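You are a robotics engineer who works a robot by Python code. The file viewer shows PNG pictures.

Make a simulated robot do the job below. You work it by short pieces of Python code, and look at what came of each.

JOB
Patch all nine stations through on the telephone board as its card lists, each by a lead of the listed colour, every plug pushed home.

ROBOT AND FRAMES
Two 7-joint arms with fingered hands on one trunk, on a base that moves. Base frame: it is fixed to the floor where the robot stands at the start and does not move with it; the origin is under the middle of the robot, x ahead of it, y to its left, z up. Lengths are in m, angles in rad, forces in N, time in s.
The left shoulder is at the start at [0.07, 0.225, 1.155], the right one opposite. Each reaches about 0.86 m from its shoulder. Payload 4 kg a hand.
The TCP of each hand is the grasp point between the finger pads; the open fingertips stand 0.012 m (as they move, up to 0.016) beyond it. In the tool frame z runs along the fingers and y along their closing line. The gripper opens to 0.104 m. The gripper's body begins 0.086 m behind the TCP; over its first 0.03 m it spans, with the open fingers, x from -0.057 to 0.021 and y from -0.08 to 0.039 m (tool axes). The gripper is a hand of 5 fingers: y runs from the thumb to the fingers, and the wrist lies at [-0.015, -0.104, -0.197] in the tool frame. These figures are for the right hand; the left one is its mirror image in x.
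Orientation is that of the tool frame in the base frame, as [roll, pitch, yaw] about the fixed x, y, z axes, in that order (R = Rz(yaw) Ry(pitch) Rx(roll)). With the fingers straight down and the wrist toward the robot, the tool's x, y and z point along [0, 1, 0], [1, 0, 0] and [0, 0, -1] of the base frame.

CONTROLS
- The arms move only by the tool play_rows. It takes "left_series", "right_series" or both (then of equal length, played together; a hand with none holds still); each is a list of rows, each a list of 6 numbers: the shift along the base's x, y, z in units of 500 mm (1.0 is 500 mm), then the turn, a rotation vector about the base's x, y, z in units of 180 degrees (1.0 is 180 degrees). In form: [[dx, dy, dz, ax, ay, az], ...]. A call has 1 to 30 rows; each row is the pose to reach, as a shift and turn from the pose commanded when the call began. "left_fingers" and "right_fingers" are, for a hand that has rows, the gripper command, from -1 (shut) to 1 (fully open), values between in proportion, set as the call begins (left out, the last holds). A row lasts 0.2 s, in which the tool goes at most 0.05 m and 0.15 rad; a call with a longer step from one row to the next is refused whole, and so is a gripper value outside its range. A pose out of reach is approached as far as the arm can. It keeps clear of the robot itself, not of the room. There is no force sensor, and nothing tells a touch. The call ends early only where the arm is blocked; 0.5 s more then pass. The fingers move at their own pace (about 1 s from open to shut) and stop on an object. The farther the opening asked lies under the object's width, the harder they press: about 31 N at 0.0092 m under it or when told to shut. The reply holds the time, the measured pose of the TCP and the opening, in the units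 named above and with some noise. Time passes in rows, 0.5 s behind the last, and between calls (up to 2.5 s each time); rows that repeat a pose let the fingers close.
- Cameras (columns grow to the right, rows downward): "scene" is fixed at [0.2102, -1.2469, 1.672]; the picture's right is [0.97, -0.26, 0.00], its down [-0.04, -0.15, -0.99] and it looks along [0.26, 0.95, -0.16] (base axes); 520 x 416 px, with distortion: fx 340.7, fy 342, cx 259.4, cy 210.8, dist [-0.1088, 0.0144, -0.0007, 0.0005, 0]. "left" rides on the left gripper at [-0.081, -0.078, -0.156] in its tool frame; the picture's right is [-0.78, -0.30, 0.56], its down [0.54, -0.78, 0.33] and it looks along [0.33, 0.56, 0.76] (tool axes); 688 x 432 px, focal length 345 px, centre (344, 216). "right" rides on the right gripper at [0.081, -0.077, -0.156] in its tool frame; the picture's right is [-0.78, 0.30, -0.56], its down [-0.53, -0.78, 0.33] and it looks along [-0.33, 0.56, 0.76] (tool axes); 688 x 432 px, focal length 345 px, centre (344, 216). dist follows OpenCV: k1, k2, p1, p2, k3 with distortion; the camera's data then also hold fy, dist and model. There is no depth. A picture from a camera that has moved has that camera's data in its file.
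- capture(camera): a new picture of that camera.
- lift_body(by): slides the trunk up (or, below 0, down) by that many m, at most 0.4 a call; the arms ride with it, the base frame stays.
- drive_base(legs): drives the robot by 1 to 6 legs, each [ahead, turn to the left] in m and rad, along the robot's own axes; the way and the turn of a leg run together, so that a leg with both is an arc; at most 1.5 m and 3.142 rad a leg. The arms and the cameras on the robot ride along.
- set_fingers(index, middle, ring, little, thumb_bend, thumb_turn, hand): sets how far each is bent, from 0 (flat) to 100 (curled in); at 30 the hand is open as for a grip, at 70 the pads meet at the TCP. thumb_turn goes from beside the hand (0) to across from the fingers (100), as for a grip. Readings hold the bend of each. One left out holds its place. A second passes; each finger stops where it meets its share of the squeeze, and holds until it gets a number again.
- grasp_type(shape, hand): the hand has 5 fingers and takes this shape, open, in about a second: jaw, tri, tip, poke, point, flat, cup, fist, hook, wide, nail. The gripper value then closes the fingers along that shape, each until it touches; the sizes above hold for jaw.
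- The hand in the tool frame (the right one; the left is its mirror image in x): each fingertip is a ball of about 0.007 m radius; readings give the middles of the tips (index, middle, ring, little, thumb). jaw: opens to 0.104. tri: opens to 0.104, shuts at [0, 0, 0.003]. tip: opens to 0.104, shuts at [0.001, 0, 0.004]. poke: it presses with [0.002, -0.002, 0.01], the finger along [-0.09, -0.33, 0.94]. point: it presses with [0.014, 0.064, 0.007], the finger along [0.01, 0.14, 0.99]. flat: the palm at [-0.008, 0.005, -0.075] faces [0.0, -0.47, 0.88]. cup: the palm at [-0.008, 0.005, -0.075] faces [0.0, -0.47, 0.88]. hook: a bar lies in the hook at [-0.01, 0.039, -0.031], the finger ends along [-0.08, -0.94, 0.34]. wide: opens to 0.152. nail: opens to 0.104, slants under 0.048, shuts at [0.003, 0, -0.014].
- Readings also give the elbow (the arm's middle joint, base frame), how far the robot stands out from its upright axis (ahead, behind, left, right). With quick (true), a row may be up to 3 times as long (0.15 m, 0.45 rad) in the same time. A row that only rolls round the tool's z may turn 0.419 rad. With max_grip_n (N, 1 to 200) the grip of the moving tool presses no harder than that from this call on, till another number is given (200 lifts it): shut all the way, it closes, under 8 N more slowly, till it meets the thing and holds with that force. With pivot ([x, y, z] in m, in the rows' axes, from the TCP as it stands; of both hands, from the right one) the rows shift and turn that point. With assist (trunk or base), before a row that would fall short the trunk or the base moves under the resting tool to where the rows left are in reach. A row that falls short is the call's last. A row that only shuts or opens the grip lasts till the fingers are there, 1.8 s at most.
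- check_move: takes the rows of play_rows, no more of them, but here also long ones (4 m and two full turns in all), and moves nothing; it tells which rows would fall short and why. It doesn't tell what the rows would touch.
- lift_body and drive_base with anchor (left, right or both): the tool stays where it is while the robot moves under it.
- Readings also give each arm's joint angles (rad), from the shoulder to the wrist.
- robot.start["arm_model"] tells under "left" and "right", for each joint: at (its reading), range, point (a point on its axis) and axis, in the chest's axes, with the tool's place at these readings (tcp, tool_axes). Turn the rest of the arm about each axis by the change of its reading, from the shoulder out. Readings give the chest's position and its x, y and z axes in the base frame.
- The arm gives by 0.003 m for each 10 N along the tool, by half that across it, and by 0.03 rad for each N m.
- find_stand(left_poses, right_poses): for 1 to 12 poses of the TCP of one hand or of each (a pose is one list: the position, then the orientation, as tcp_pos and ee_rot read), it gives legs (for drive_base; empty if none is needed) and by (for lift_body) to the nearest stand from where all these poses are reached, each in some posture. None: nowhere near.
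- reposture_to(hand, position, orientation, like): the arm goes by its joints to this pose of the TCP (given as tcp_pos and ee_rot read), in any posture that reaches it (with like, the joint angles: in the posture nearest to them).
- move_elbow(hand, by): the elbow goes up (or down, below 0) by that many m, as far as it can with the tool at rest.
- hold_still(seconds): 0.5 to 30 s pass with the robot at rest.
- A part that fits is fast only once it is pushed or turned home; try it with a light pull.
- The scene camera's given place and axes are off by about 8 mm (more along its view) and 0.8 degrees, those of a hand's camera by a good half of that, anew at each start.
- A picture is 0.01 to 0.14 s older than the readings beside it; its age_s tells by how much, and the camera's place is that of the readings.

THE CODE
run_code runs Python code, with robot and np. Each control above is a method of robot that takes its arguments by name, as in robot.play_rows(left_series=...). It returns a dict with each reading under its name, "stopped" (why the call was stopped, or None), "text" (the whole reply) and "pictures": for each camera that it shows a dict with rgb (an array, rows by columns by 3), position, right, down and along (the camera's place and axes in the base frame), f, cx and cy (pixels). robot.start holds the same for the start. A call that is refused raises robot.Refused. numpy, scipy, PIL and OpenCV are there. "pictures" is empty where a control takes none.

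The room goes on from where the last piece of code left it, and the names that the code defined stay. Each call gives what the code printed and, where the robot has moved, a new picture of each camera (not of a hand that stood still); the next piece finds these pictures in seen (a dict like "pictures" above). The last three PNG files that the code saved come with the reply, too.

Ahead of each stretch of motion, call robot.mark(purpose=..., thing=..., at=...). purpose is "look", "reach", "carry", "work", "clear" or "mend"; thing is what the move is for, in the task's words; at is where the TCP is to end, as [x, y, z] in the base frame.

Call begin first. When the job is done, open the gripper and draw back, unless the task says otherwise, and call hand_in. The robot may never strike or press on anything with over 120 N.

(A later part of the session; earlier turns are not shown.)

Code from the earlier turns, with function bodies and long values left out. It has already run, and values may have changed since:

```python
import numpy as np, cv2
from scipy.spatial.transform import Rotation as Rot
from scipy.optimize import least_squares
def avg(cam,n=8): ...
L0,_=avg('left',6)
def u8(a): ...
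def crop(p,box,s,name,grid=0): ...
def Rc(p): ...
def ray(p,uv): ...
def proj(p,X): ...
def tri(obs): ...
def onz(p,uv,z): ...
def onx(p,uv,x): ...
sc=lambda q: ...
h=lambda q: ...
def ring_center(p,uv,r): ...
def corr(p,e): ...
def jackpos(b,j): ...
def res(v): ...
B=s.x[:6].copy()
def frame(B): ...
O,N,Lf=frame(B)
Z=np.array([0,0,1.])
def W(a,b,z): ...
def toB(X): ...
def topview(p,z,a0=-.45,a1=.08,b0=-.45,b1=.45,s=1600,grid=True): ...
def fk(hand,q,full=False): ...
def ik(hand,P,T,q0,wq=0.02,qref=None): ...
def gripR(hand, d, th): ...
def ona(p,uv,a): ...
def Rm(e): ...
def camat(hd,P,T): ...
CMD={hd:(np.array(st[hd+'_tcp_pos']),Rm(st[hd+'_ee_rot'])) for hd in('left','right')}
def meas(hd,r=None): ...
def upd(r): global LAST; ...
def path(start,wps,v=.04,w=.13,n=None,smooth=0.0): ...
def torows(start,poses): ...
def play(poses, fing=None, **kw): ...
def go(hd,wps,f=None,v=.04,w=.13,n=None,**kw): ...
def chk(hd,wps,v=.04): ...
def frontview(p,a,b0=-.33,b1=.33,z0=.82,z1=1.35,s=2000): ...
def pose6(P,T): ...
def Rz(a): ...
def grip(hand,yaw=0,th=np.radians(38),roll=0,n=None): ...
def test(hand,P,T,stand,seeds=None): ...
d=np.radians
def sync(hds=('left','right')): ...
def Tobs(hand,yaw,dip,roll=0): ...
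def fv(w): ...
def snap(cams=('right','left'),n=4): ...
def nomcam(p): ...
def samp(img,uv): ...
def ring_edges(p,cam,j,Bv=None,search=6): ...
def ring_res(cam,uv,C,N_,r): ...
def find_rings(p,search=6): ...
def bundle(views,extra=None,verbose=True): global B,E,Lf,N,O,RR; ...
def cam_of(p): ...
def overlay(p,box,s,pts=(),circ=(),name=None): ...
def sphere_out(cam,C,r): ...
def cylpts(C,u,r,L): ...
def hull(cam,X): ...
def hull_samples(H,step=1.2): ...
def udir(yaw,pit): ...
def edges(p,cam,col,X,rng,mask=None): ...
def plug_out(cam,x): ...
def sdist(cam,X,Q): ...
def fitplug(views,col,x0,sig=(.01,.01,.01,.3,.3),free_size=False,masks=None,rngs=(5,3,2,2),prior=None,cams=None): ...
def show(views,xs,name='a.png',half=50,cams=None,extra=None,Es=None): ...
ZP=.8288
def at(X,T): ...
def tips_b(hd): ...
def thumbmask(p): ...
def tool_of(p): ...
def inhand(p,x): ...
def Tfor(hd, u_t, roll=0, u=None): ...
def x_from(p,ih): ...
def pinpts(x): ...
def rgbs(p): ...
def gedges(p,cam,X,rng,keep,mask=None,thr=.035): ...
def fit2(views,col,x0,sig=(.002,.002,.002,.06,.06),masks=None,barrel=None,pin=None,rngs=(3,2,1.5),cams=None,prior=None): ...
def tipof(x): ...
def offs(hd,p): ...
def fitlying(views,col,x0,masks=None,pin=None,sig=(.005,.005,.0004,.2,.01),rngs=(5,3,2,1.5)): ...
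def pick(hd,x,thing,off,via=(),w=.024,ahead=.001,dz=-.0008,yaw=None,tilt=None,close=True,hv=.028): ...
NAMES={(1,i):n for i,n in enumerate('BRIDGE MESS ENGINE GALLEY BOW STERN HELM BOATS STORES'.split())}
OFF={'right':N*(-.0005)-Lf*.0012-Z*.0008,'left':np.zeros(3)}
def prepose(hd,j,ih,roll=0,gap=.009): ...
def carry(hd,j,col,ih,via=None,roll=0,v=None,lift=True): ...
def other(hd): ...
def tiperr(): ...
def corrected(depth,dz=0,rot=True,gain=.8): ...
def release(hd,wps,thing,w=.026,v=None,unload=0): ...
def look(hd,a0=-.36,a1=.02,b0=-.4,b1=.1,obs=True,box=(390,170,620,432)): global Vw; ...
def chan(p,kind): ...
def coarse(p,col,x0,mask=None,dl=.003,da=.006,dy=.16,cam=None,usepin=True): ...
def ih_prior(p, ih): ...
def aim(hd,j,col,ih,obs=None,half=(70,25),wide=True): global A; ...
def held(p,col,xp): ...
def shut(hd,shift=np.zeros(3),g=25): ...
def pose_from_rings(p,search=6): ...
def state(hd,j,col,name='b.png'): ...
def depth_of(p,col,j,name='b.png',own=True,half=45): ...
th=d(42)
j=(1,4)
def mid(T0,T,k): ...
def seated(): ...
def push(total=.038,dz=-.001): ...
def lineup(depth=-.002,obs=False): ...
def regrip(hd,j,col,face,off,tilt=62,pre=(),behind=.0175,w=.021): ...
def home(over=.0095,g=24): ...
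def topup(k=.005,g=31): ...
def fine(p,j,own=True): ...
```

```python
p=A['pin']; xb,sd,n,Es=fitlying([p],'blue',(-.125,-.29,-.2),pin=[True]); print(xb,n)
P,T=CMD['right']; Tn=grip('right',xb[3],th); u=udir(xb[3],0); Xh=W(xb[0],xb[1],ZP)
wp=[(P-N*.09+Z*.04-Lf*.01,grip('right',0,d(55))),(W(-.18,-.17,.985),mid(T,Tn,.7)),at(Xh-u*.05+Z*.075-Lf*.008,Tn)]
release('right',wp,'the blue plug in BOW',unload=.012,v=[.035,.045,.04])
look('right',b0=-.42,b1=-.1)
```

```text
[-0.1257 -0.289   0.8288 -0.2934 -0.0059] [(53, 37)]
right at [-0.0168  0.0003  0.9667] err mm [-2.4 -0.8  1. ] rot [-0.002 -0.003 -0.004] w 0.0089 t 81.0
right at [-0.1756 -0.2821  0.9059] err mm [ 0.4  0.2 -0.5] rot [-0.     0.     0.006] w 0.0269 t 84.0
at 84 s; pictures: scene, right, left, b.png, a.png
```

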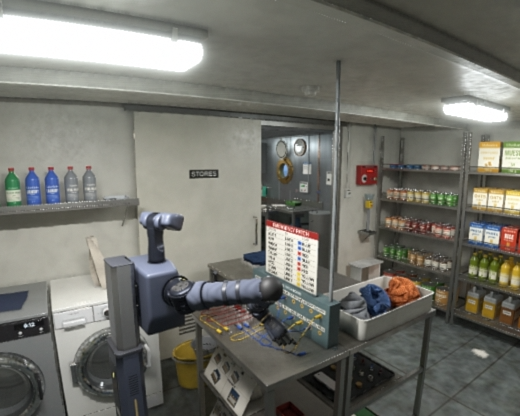

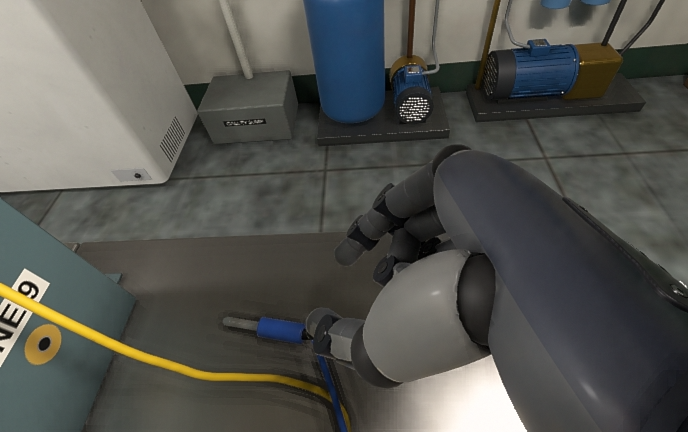

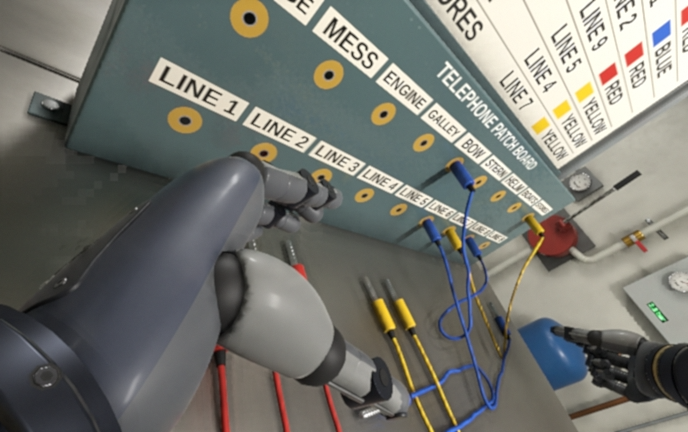

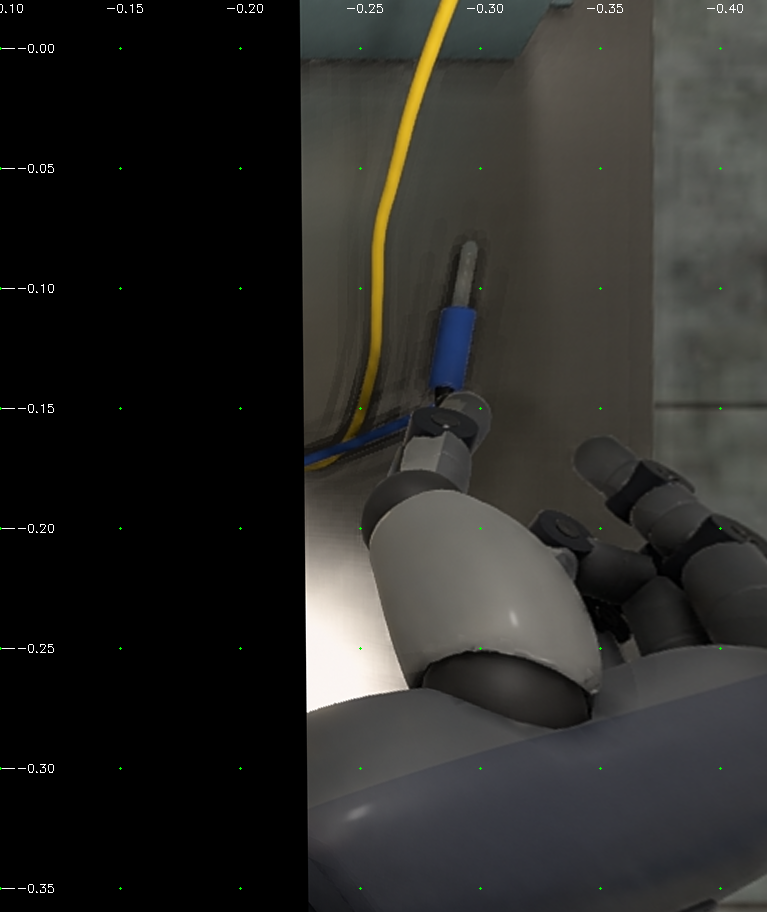

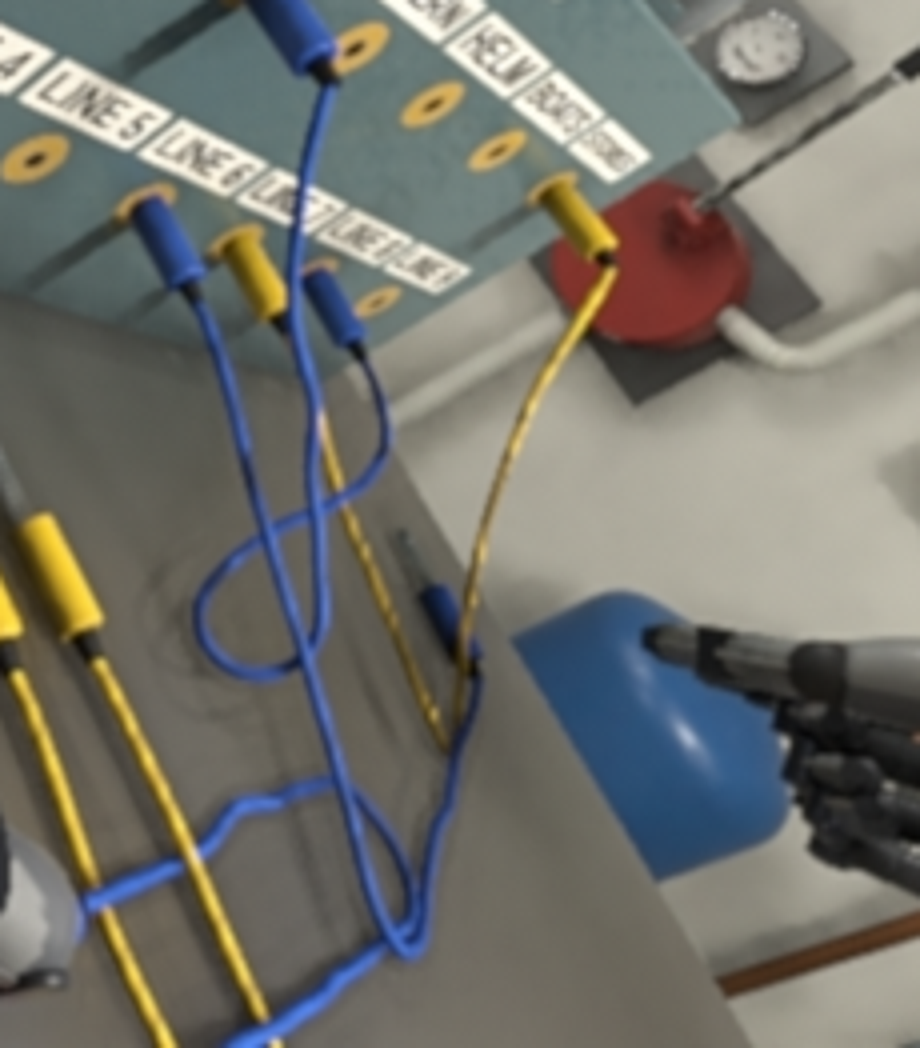

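```python
def shut(hd,shift=np.zeros(3),g=20):
    P,T=CMD[hd]; r=play({hd:[(P+shift,T)]*2},{hd:-1},max_grip_n=g); print(np.array(r[hd+'_fingertips'])[[0,4]].tolist()); return r
Rv=Vw['right']
x1=coarse(Rv,'blue',[-.125,-.289,ZP,-.15,0],thumbmask(Rv))
xp,sd,n,Es=fitlying([Rv],'blue',(x1[0],x1[1],x1[3]),masks=[thumbmask(Rv)],pin=[True],rngs=(2,1.5)); print(xp,n)
pick('right',xp,'the second plug of the first blue lead',N*(-.0007)-Lf*.0011,w=.023,ahead=0,dz=-.0006)
Rg=snap(('right',))['right']; pose_from_rings(Rg); ih=held(Rg,'blue',xp)
OFF['right']=N*(-.0005)-Lf*.0012-Z*.0003
j=(1,7)
carry('right',j,'blue',ih,via=lambda P,T0,Pp,T:[(W(-.14,-.285,.90),T0),(W(-.135,-.25,.965),mid(T0,T,.6)),(Pp-N*.04-Lf*.008+Z*.004,T)],v=[.035,.04,.035,.02]);
```

```text
[-0.125  -0.2883  0.8286 -0.1732  0.0001] [(95, 58)]
right at [-0.1257 -0.2898  0.833 ] err mm [ 1.  -2.5  2.2] rot [-0.002 -0.    -0.002] w 0.022 t 85.5
tips [[-0.126, -0.308, 0.8306], [-0.1199, -0.2721, 0.8311]]
right at [-0.127  -0.2904  0.8331] err mm [-0.3 -3.1  2.3] rot [-0.002 -0.    -0.004] w 0.0042 t 86.4
[[0.0006, 0.0092, 0.0057], [0.001, -0.0154, 0.0031]]
held [-0.1245 -0.287   0.8289 -0.1936  0.0016] [(74, 81)] ih (array([-0.0005, -0.0028,  0.0037]), array([0.7444, 0.017 , 0.6676])) tips-plug (along,left,up) mm 1.4 0.3 0.3
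right at [-0.0552 -0.2     0.9692] err mm [ 0.5 -0.7 -0.1] rot [-0.002 -0.001 -0.002] w 0.0065 t 88.9
[[0.0026, 0.0084, 0.0038], [-0.0008, -0.0135, 0.003]]
rings (array([ 0.4,  0.2, -0.4,  0.3, -0.5,  0. ]), 0.13) 4
pred tip [-8.6 -0.1  0.1] [-0.0019  0.0013]
own  tip [-9.8  6.6 -0.5] [0.1442 0.0071] [(74, 77)]
both tip [-9.8  6.6 -0.6] [0.1462 0.0109] [(74, 78), (0, 24)]
ih (array([-0.0017, -0.0026,  0.004 ]), array([ 0.7447, -0.1308,  0.6544])) tips mid [ 0.0009 -0.0026  0.0034]
at 89 s; pictures: scene, right, c.png, a.png
```

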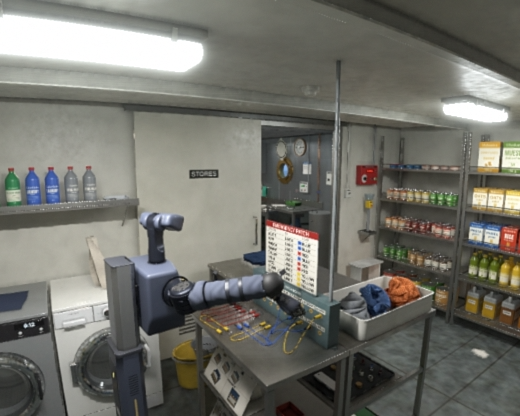

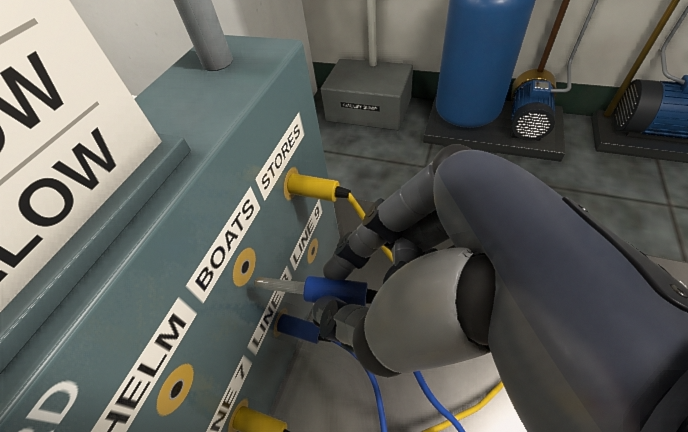

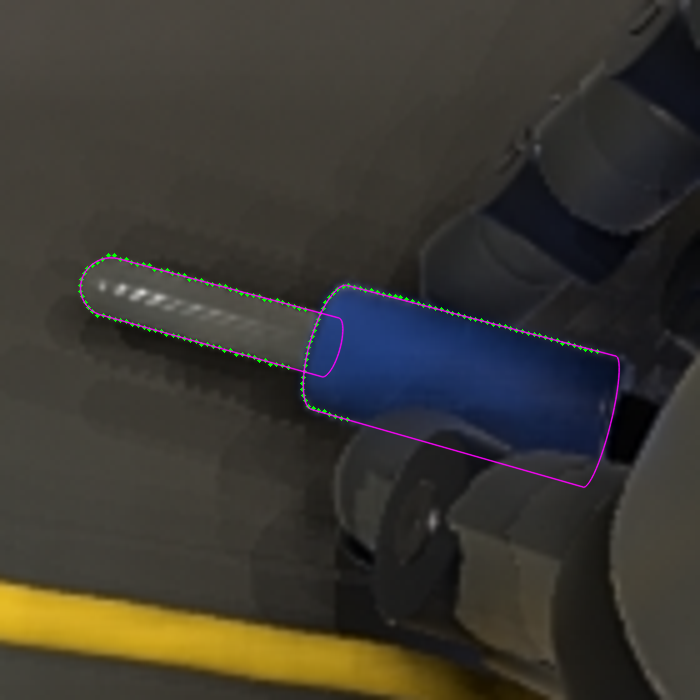

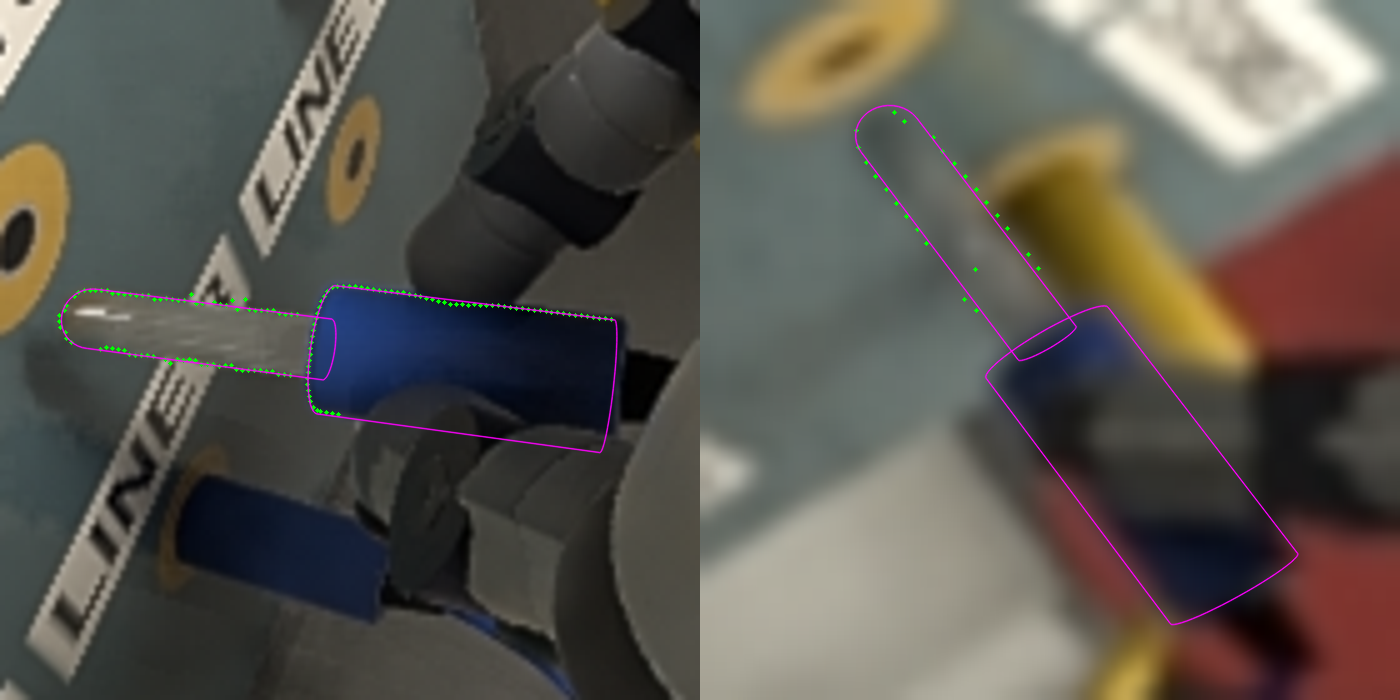

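```python
def corrected(depth,dz=0,rot=True,gain=.8):
    hd=A['hd']; x=A['x']; J=jackpos(B,A['j']); P,T=CMD[hd]; tip=W(*tipof(x)); u=udir(x[3],x[4])
    D=Rot.from_rotvec(np.cross(u,N)*(0.9 if rot else 0)).as_matrix(); e=tip-J; e=e-N*(e@N)
    return J+N*depth+Z*dz+(1-gain)*e+D@(P-tip),D@T
def start(depth=.0175):
    hd=A['hd']; e=tiperr()/1e3; P1,T=corrected(min(e[0]+.003,0.001) if e[0]>-.005 else -.003); P2,_=corrected(depth)
    robot.mark(purpose='work',thing='push the %s plug into %s'%(A['col'],NAMES[A['j']]),at=(P2+N*.012).tolist())
    r=play({hd:path(CMD[hd],[(P1,T),(P1+N*.005,T),(P2,T)],v=[.004,.005,.0065])}); print(np.array(r[hd+'_fingertips'])[[0,4]].tolist())
    return seated()
lineup(obs=True)
if np.linalg.norm(tiperr()[1:])<1.8: start()
```

```text
right at [-0.0484 -0.2009  0.9716] err mm [ 0.2 -1.7  1.3] rot [-0.004 -0.002  0.003] w 0.0065 t 89.7
rings (array([ 0.4,  0.6,  0.4, -0.1,  0.2, -0.2]), 0.16) 4
pred tip [-1.9 -0.2  0. ] [0.0192 0.0006]
own  tip [-1.7 -0.1 -0.1] [0.0288 0.0119] [(74, 76)]
both tip [-1.7 -0.   0. ] [0.0298 0.014 ] [(74, 77), (0, 21)]
ih (array([-0.0019, -0.0023,  0.0046]), array([ 0.7525, -0.1411,  0.6433])) tips mid [ 0.0009 -0.0026  0.0034]
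right at [-0.0306 -0.1993  0.9718] err mm [-1.3 -1.4  0.9] rot [-0.001 -0.003  0.002] w 0.007 t 90.9
[[0.0011, 0.0085, 0.0041], [-0.0008, -0.0135, 0.003]]
rings 3 0.11 tips [[-29.1, -10.7, 2.1], [-28.2, 11.4, 1.6]] cmd-true [2.1 1.5 0.5] face [-15.6    3.26]
at 91 s; pictures: scene, right, a.png, b.png
```

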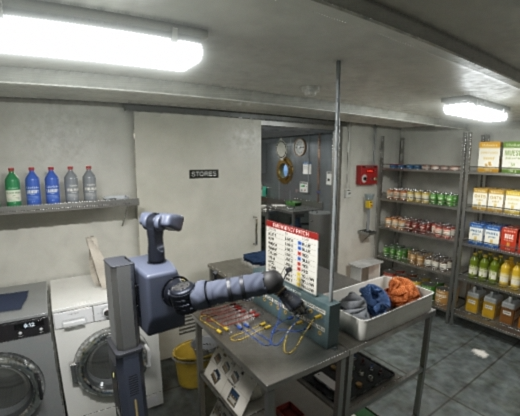

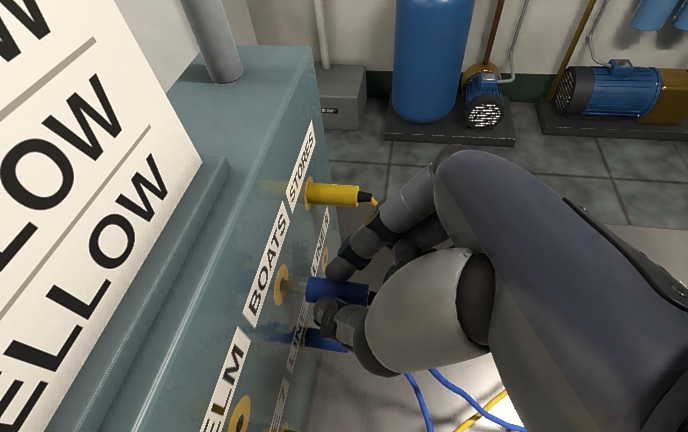

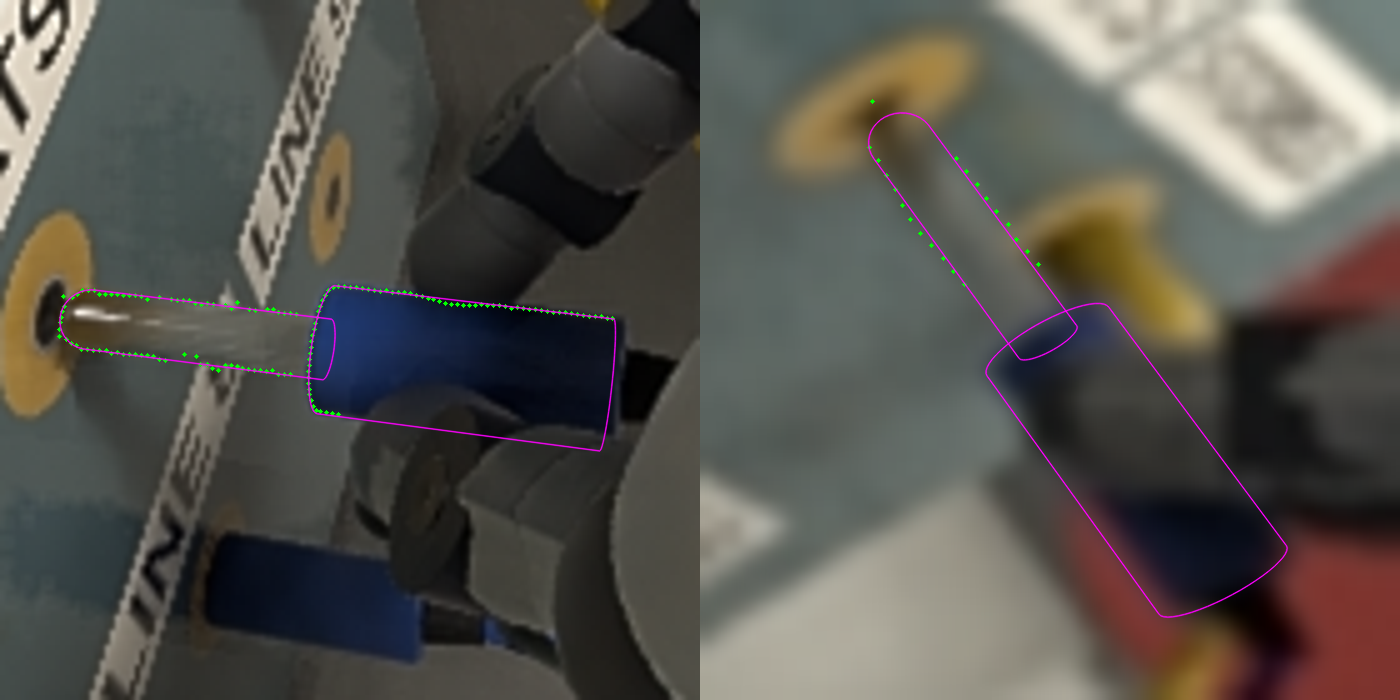

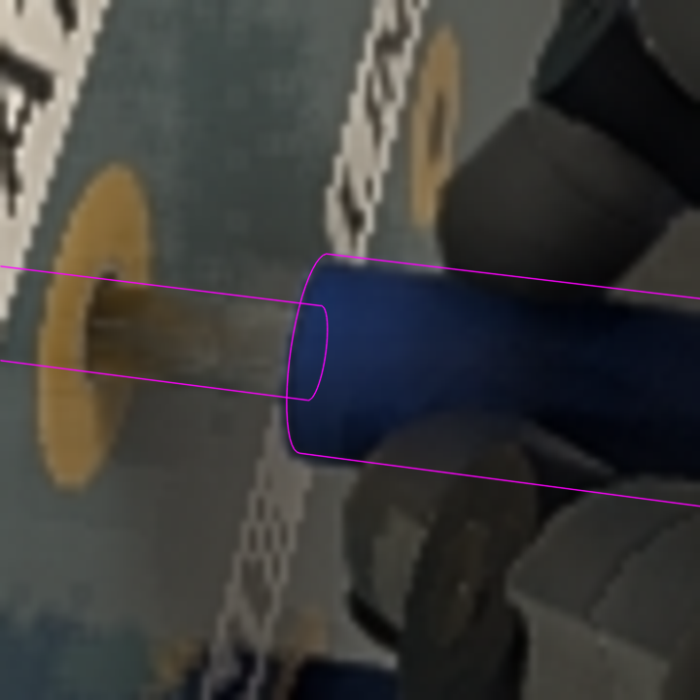

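```python
P,T=CMD['right']; go('right',[(P+N*.004,T)],n=1); P,T=CMD['right']
def home(over=.0125,g=31):
    hd=A['hd']; P,T=CMD[hd]; tp=A['tp']; need=-A['face']/1e3-.0004
    P=P-Lf*tp[1]*.7-Z*(tp[2]+.0012)*.7
    robot.mark(purpose='work',thing='push the %s plug home in %s'%(A['col'],NAMES[A['j']]),at=(P+N*need).tolist())
    tot=need+over; ks=list(np.linspace(0,tot-.002,int(np.ceil((tot-.002)/.0055))+1)[1:])+[tot]
    r=play({hd:[(P,T)]*2+[(P+N*k-Z*(min(k,.006)*.12+max(k-need-.003,0)*.12),T) for k in ks]},{hd:-1},max_grip_n=g)
    return seated()
regrip('right',j,'blue',-.012,-Lf*.0012-Z*.0005,pre=[(P-N*.002,T)],behind=.019)
if -15<A['face']<-8 and abs(A['tp'][2]+.001)<.003: home()
```

```text
right at [-0.0266 -0.1978  0.9706] err mm [-1.2  0.1 -0.3] rot [-0.001 -0.003  0.002] w 0.0055 t 91.6
right at [-0.0335 -0.1981  0.9663] err mm [ 0.6 -1.2 -0.6] rot [-0.003 -0.005  0.002] w 0.0217 t 92.8
regrip rings 4 tips [[-29.9, -19.3, -1.9], [-31.2, 18.2, -1.7]] face (-12.8, 2.83)
right at [-0.0212 -0.1986  0.9691] err mm [-12.   -2.1   3.6] rot [-0.003 -0.003 -0.006] w 0.0068 t 95.3
rings 4 0.1 tips [[-16.6, -10.9, 1.4], [-18.8, 10.2, -0.8]] cmd-true [10.8  2.1 -2.3] face [-0.4   5.18]
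at 95 s; pictures: scene, right, c.png, b.png
```

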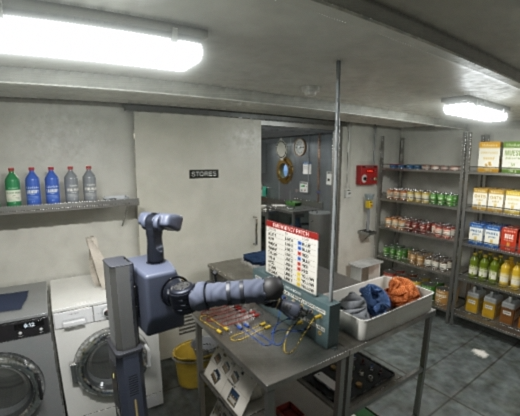

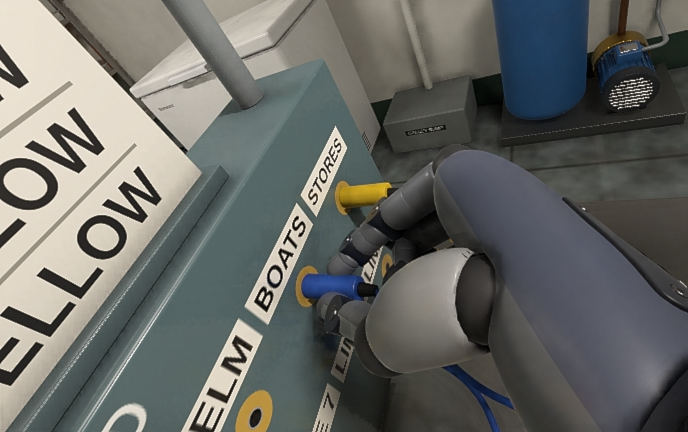

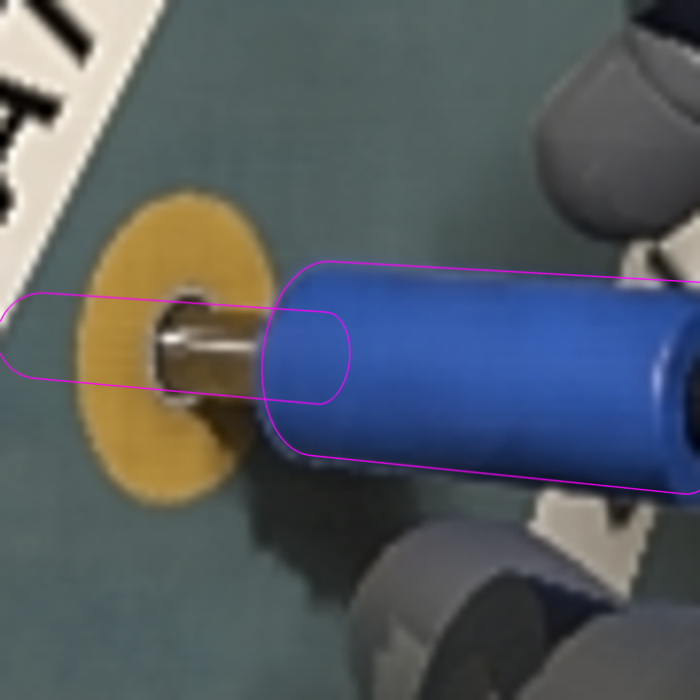

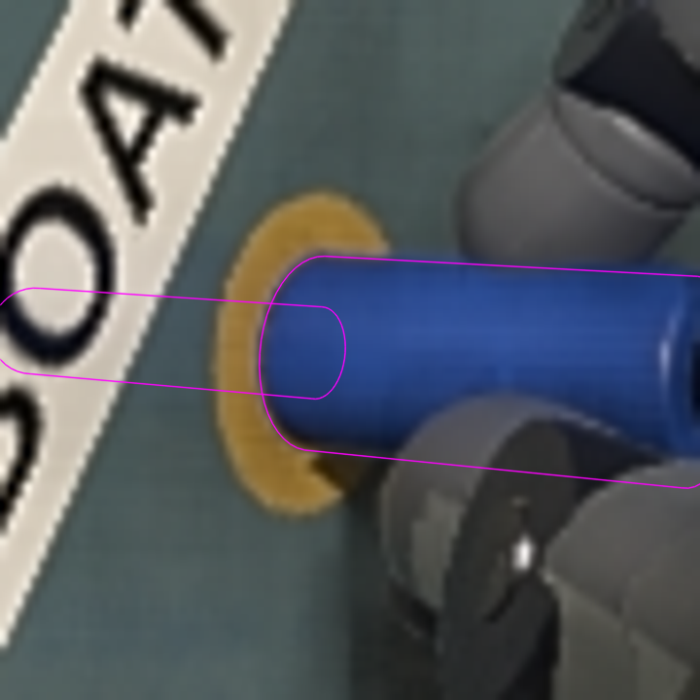

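```python
for nm,x0 in(('RCr',(-.089,.143,0)),('RCl',(-.089,.185,0))):
    x1=coarse(L0,'red',[x0[0],x0[1],ZP,0,0],dl=.004,da=.006,usepin=False); x,sd,n,Es=fitlying([L0],'red',(x1[0],x1[1],x1[3]),rngs=(2,2,1.5)); print(nm,x,n); globals()['x'+nm]=x
P,T=CMD['right']; Tn=grip('right',0,th); Xh=W(xRCr[0],xRCr[1],ZP)
wpR=[(P-N*.10+Z*.045,grip('right',0,d(55))),(W(-.17,-.02,1.01),Tn),at(Xh-N*.045+Z*.075,Tn)]
TL=grip('left',0,th); wpL=[(W(-.2,.36,.97),mid(CMD['left'][1],TL,.35)),(W(-.22,.53,.97),TL)]
pr=path(CMD['right'],wpR+[at(Xh,Tn)],n=24); pl=path(CMD['left'],wpL,n=18); pl=pl+[pl[-1]]*6
print(robot.check_move(right_series=torows(CMD['right'],pr),left_series=torows(CMD['left'],pl))['text'])
print(chk('left',wpL))
for rl in(40,55):
    T9=grip('right',0,th,d(rl)); print(rl,chk('right',[(P-N*.1,T),(W(-.15,-.3,.93),T9),(W(-.05,-.264,.885),T9),(W(-.02,-.264,.885),grip('right',0,d(60),d(rl)))]))
```

```text
RCr [-0.0882  0.143   0.8287  0.012  -0.001 ] [(44, 0)]
RCl [-0.089   0.1842  0.8288  0.0092  0.0012] [(43, 0)]
every row is in reach
left fingertips at the last pose, as now bent (base frame): [[0.379, 0.835, 0.973], [0.368, 0.832, 0.961], [0.353, 0.829, 0.952], [0.331, 0.818, 0.956], [0.411, 0.723, 0.97]]
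right fingertips at the last pose, as now bent (base frame): [[0.642, 0.442, 0.829], [0.592, 0.438, 0.87], [0.575, 0.436, 0.864], [0.563, 0.433, 0.859], [0.632, 0.461, 0.829]]
every row is in reach
left fingertips at the last pose, as now bent (base frame): [[0.379, 0.835, 0.973], [0.368, 0.832, 0.961], [0.353, 0.829, 0.952], [0.331, 0.818, 0.956], [0.411, 0.723, 0.97]]
40 every row is in reach
right fingertips at the last pose, as now bent (base frame): [[0.837, 0.082, 0.878], [0.783, 0.058, 0.903], [0.766, 0.062, 0.897], [0.755, 0.064, 0.891], [0.829, 0.097, 0.89]]
55 every row is in reach
right fingertips at the last pose, as now bent (base frame): [[0.837, 0.084, 0.876], [0.784, 0.054, 0.899], [0.767, 0.059, 0.895], [0.755, 0.063, 0.892], [0.829, 0.096, 0.892]]
at 95 s; pictures: scene
```

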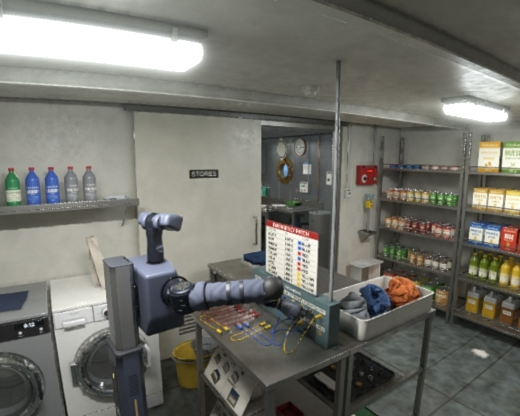

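```python
P,T=CMD['right']; robot.mark(purpose='clear',thing='the blue plug in BOATS',at=(P-N*.1+Z*.045).tolist())
go('right',[(P-N*.011+Z*.001,T)],n=1); P,T=CMD['right']
pr=path(CMD['right'],[(P-N*.001+Z*.001,T),(P-N*.014+Z*.01,T)]+wpR,v=[.002,.02,.035,.04,.035]); pl=path(CMD['left'],wpL,v=.045,w=.145); print(len(pr),len(pl))
wrs=lambda hd,q:q[0]+q[1]@np.array([-.015 if hd=='right' else .015,-.104,-.197])
n=max(len(pr),len(pl)+1); pr=path(CMD['right'],[(P-N*.001+Z*.001,T),(P-N*.014+Z*.01,T)]+wpR,v=[.002,.02,.035,.04,.035],n=n); pl=pl+[pl[-1]]*(n-len(pl))
print(min(min(np.linalg.norm(wrs('right',a)-b[0]),np.linalg.norm(wrs('right',a)-wrs('left',b))) for a,b in zip(pr,pl)))
robot.mark(purpose='reach',thing='the first plug of a red lead',at=pr[-1][0].tolist())
r=play({'right':pr,'left':pl},{'right':fv(.026)}); print(r['left_joint angles'],r['right_joint angles'],toB(r['left_elbow']))
OBS=False
look('right',b0=-.2,b1=.3,obs=False)
```

```text
right at [-0.0218 -0.1982  0.9673] err mm [-1.6 -1.7  0.8] rot [-0.002 -0.006 -0.007] w 0.0068 t 96.0
15 12
0.20832382779249778
right at [-0.1378  0.1424  0.9059] err mm [-2.2 -0.1 -0.5] rot [ 0.001 -0.003  0.   ] w 0.0252 t 99.6
left at [-0.2177  0.5291  0.9708] err mm [ 2.3 -0.9  0.8] rot [ 0.003  0.001 -0.001] w 0.1037 t 99.6
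[0.215, 0.866, -0.04, 2.246, 0.164, -1.765, 1.983] [1.527, -0.183, -1.876, 1.337, -2.14, 2.007, 0.255] [-0.5976  0.5452  0.9485]
at 100 s; pictures: scene, right, left, b.png
```

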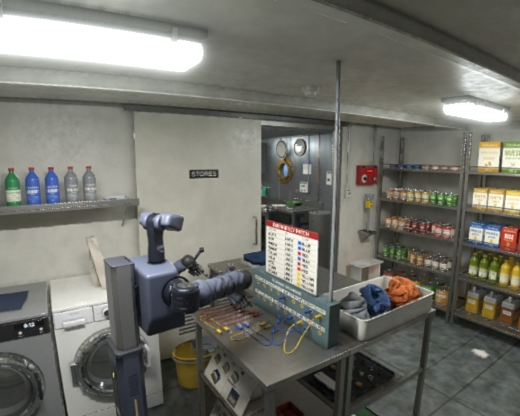

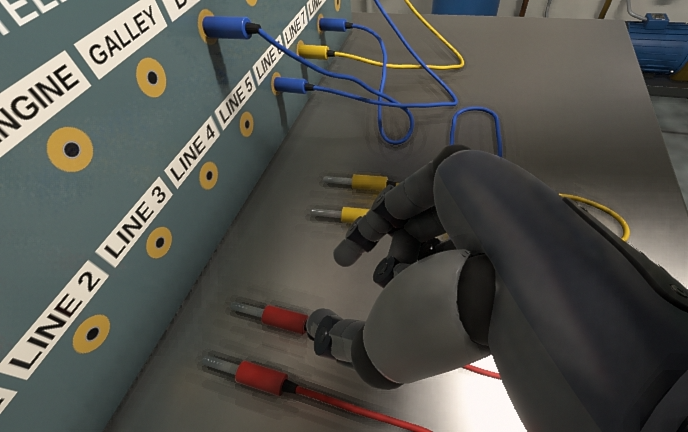

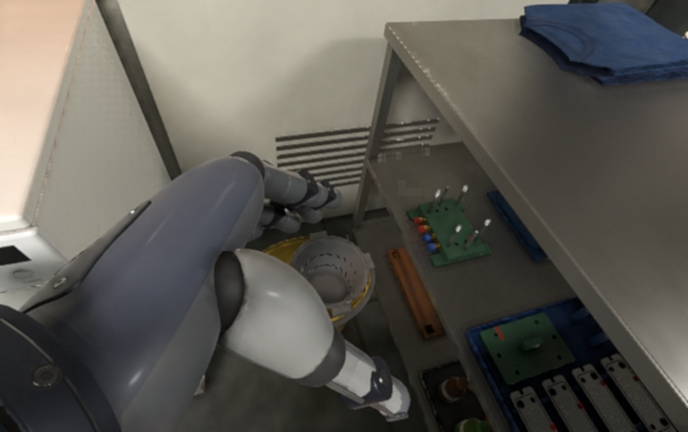

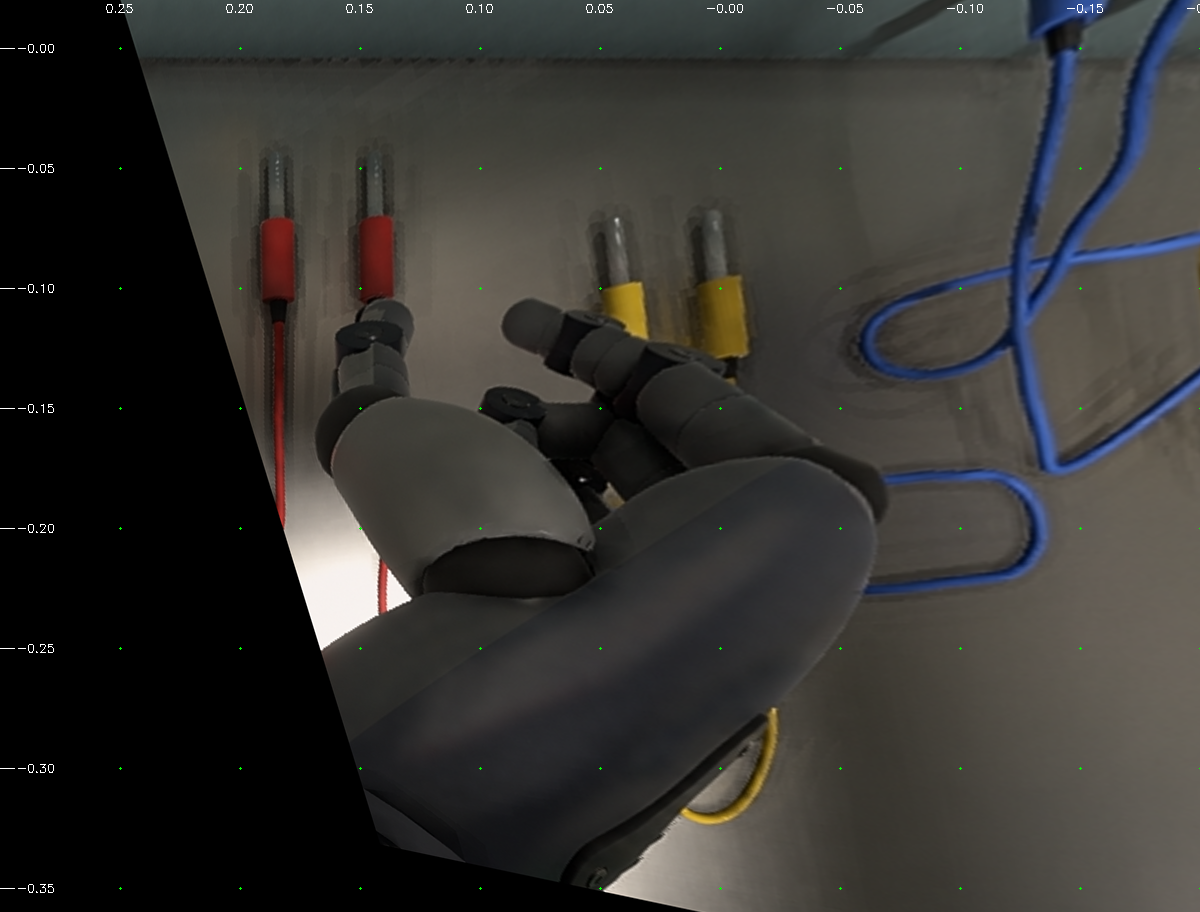

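```python
Rv=Vw['right']
xp,sd,n,Es=fitlying([Rv],'red',(xRCr[0],xRCr[1],0),masks=[thumbmask(Rv)],pin=[True],rngs=(3,2,1.5)); print(xp,n)
o,_=offs('right',Rv); print(toB(O+o))
T=grip('right',xp[3],th); print(chk('right',[at(W(xp[0],xp[1],ZP+.028),T),at(W(xp[0],xp[1],ZP),T),(W(-.13,.135,.93),T),(W(-.17,.08,1.06),T),(W(-.15,-.05,1.06),T),(W(-.06,-.132,.97),T)]))
pick('right',xp,'the first plug of a red lead',N*(-.001)-Lf*.0012+Z*.0003,w=.024,ahead=0,dz=-.0006)
Rg=snap(('right',))['right']; pose_from_rings(Rg); ih=held(Rg,'red',xp)
```

```text
[-0.0879  0.1433  0.8286  0.0245  0.006 ] [(88, 53)]
[-0.0023 -0.0012 -0.0008]
every row is in reach
right fingertips at the last pose, as now bent (base frame): [[0.761, 0.182, 0.967], [0.714, 0.191, 0.999], [0.697, 0.188, 0.995], [0.684, 0.184, 0.991], [0.746, 0.22, 0.967]]
right at [-0.0908  0.1414  0.8315] err mm [-1.6 -2.5  1. ] rot [-0.    -0.007  0.001] w 0.0242 t 101.1
tips [[-0.0869, 0.1222, 0.8291], [-0.0883, 0.1613, 0.8295]]
right at [-0.0911  0.1433  0.831 ] err mm [-1.8 -0.7  0.5] rot [-0.002 -0.007 -0.   ] w 0.0024 t 102.0
[[0.0014, 0.011, 0.005], [0.0008, -0.0143, 0.004]]
held [-0.0877  0.1433  0.8288  0.0273 -0.0004] [(74, 74)] ih (array([ 0.0013, -0.0017,  0.0049]), array([ 0.7385, -0.0047,  0.6742])) tips-plug (along,left,up) mm -0.4 -0.0 0.2
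at 102 s; pictures: scene, right, c.png
```

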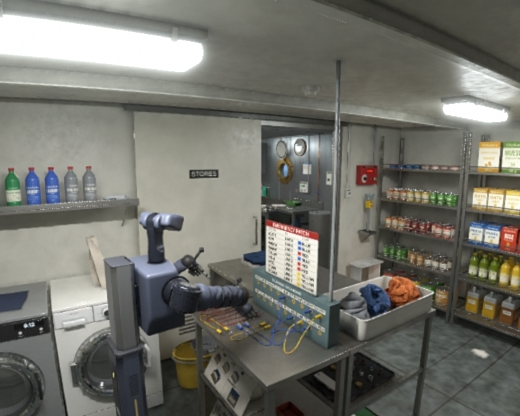

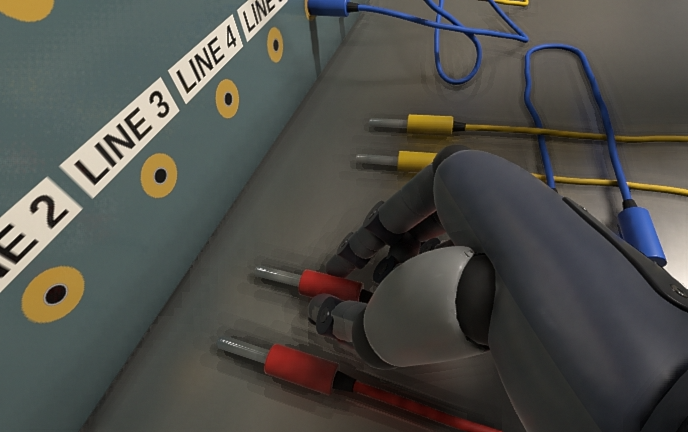

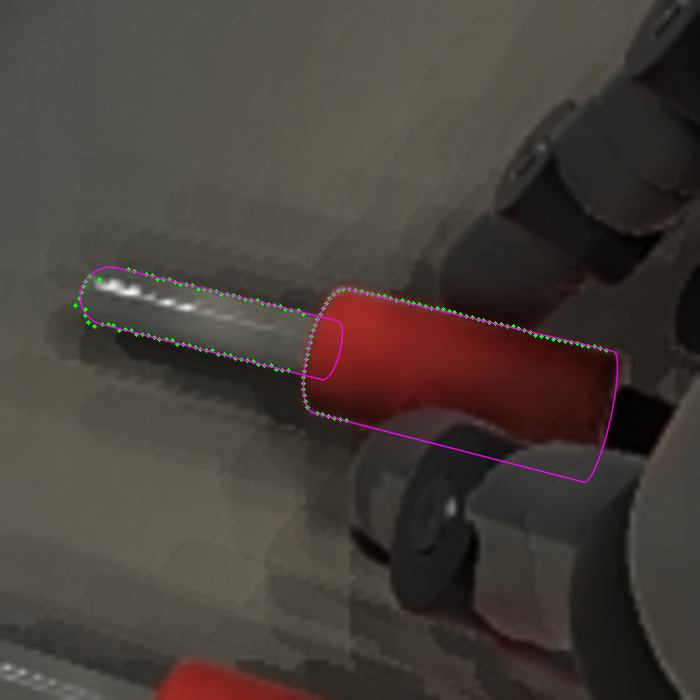

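```python
j=(1,6)
carry('right',j,'red',ih,via=lambda P,T0,Pp,T:[(W(-.115,.14,.93),T0),(W(-.15,.11,1.04),T0),(W(-.15,.03,1.07),T),(W(-.135,-.06,1.04),T),(Pp-N*.04+Lf*.01+Z*.012,T)],v=[.04,.045,.045,.045,.04,.02]);
```

```text
right at [-0.0596 -0.1337  0.9675] err mm [-1.8 -1.5 -1.5] rot [0.003 0.001 0.004] w 0.006 t 105.6
[[0.0009, 0.0091, 0.0042], [0.0005, -0.0122, 0.0032]]
rings (array([ 0.4,  0.2,  0.5,  0.5, -0. , -0.1]), 0.13) 6
pred tip [-10.5   0.5  -1.8] [0.0044 0.0006]
own  tip [-11.3  -0.4  -2.5] [-0.0391 -0.0128] [(81, 70)]
ih (array([ 0.0006, -0.0027,  0.0045]), array([0.7289, 0.0388, 0.6836])) tips mid [ 0.0007 -0.0016  0.0037]
at 106 s; pictures: scene, right, a.png
```

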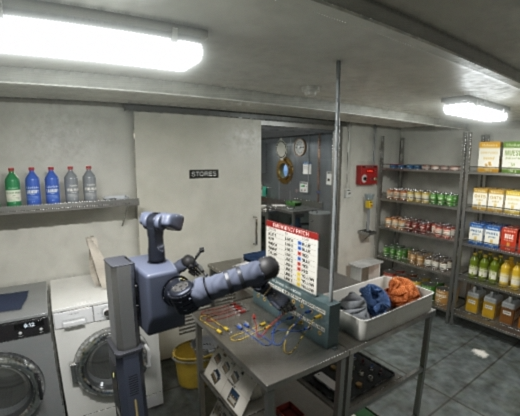

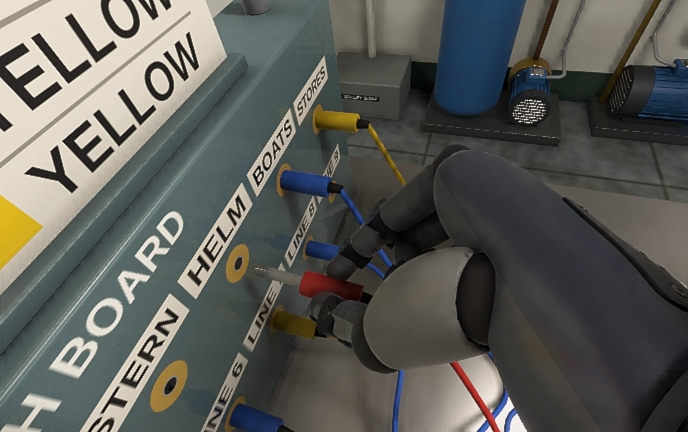

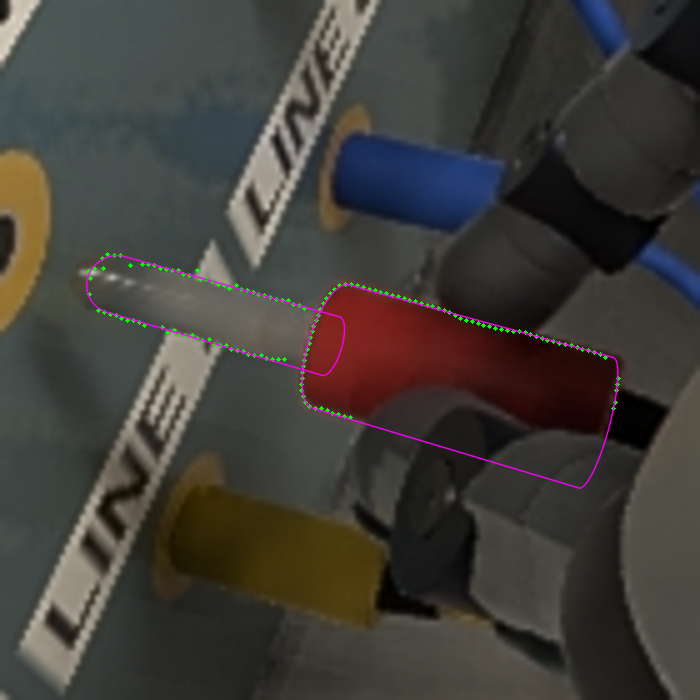

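```python
p=A['p']; m=thumbmask(p); J=toB(jackpos(B,j)); outs=[]
for pit in(0.03,0.06):
    x0=A['x'].copy(); x0[4]=pit; x0[2]+=.001; x0=coarse(p,'red',x0,m,dl=.0018,da=.003,dy=.075)
    x,sd,n,Es=fit2([p],'red',x0,sig=(.002,.0015,.001,.06,.03),masks=[m],rngs=(2,2,1.5)); print(((tipof(x)-J)*1e3).round(1),x,n); outs.append(x)
show([p,p],[x],'a.png',half=[45,70],Es=Es*2); crop(p,(240,250,320,300),14,'b.png')
```

```text
[-11.6   1.1   1. ] [-0.0567 -0.13    0.9649 -0.0148  0.0447] [(82, 75)]
[-11.7   1.2   1.3] [-0.0567 -0.13    0.965  -0.0124  0.05  ] [(82, 74)]
at 106 s; pictures: a.png, b.png
```

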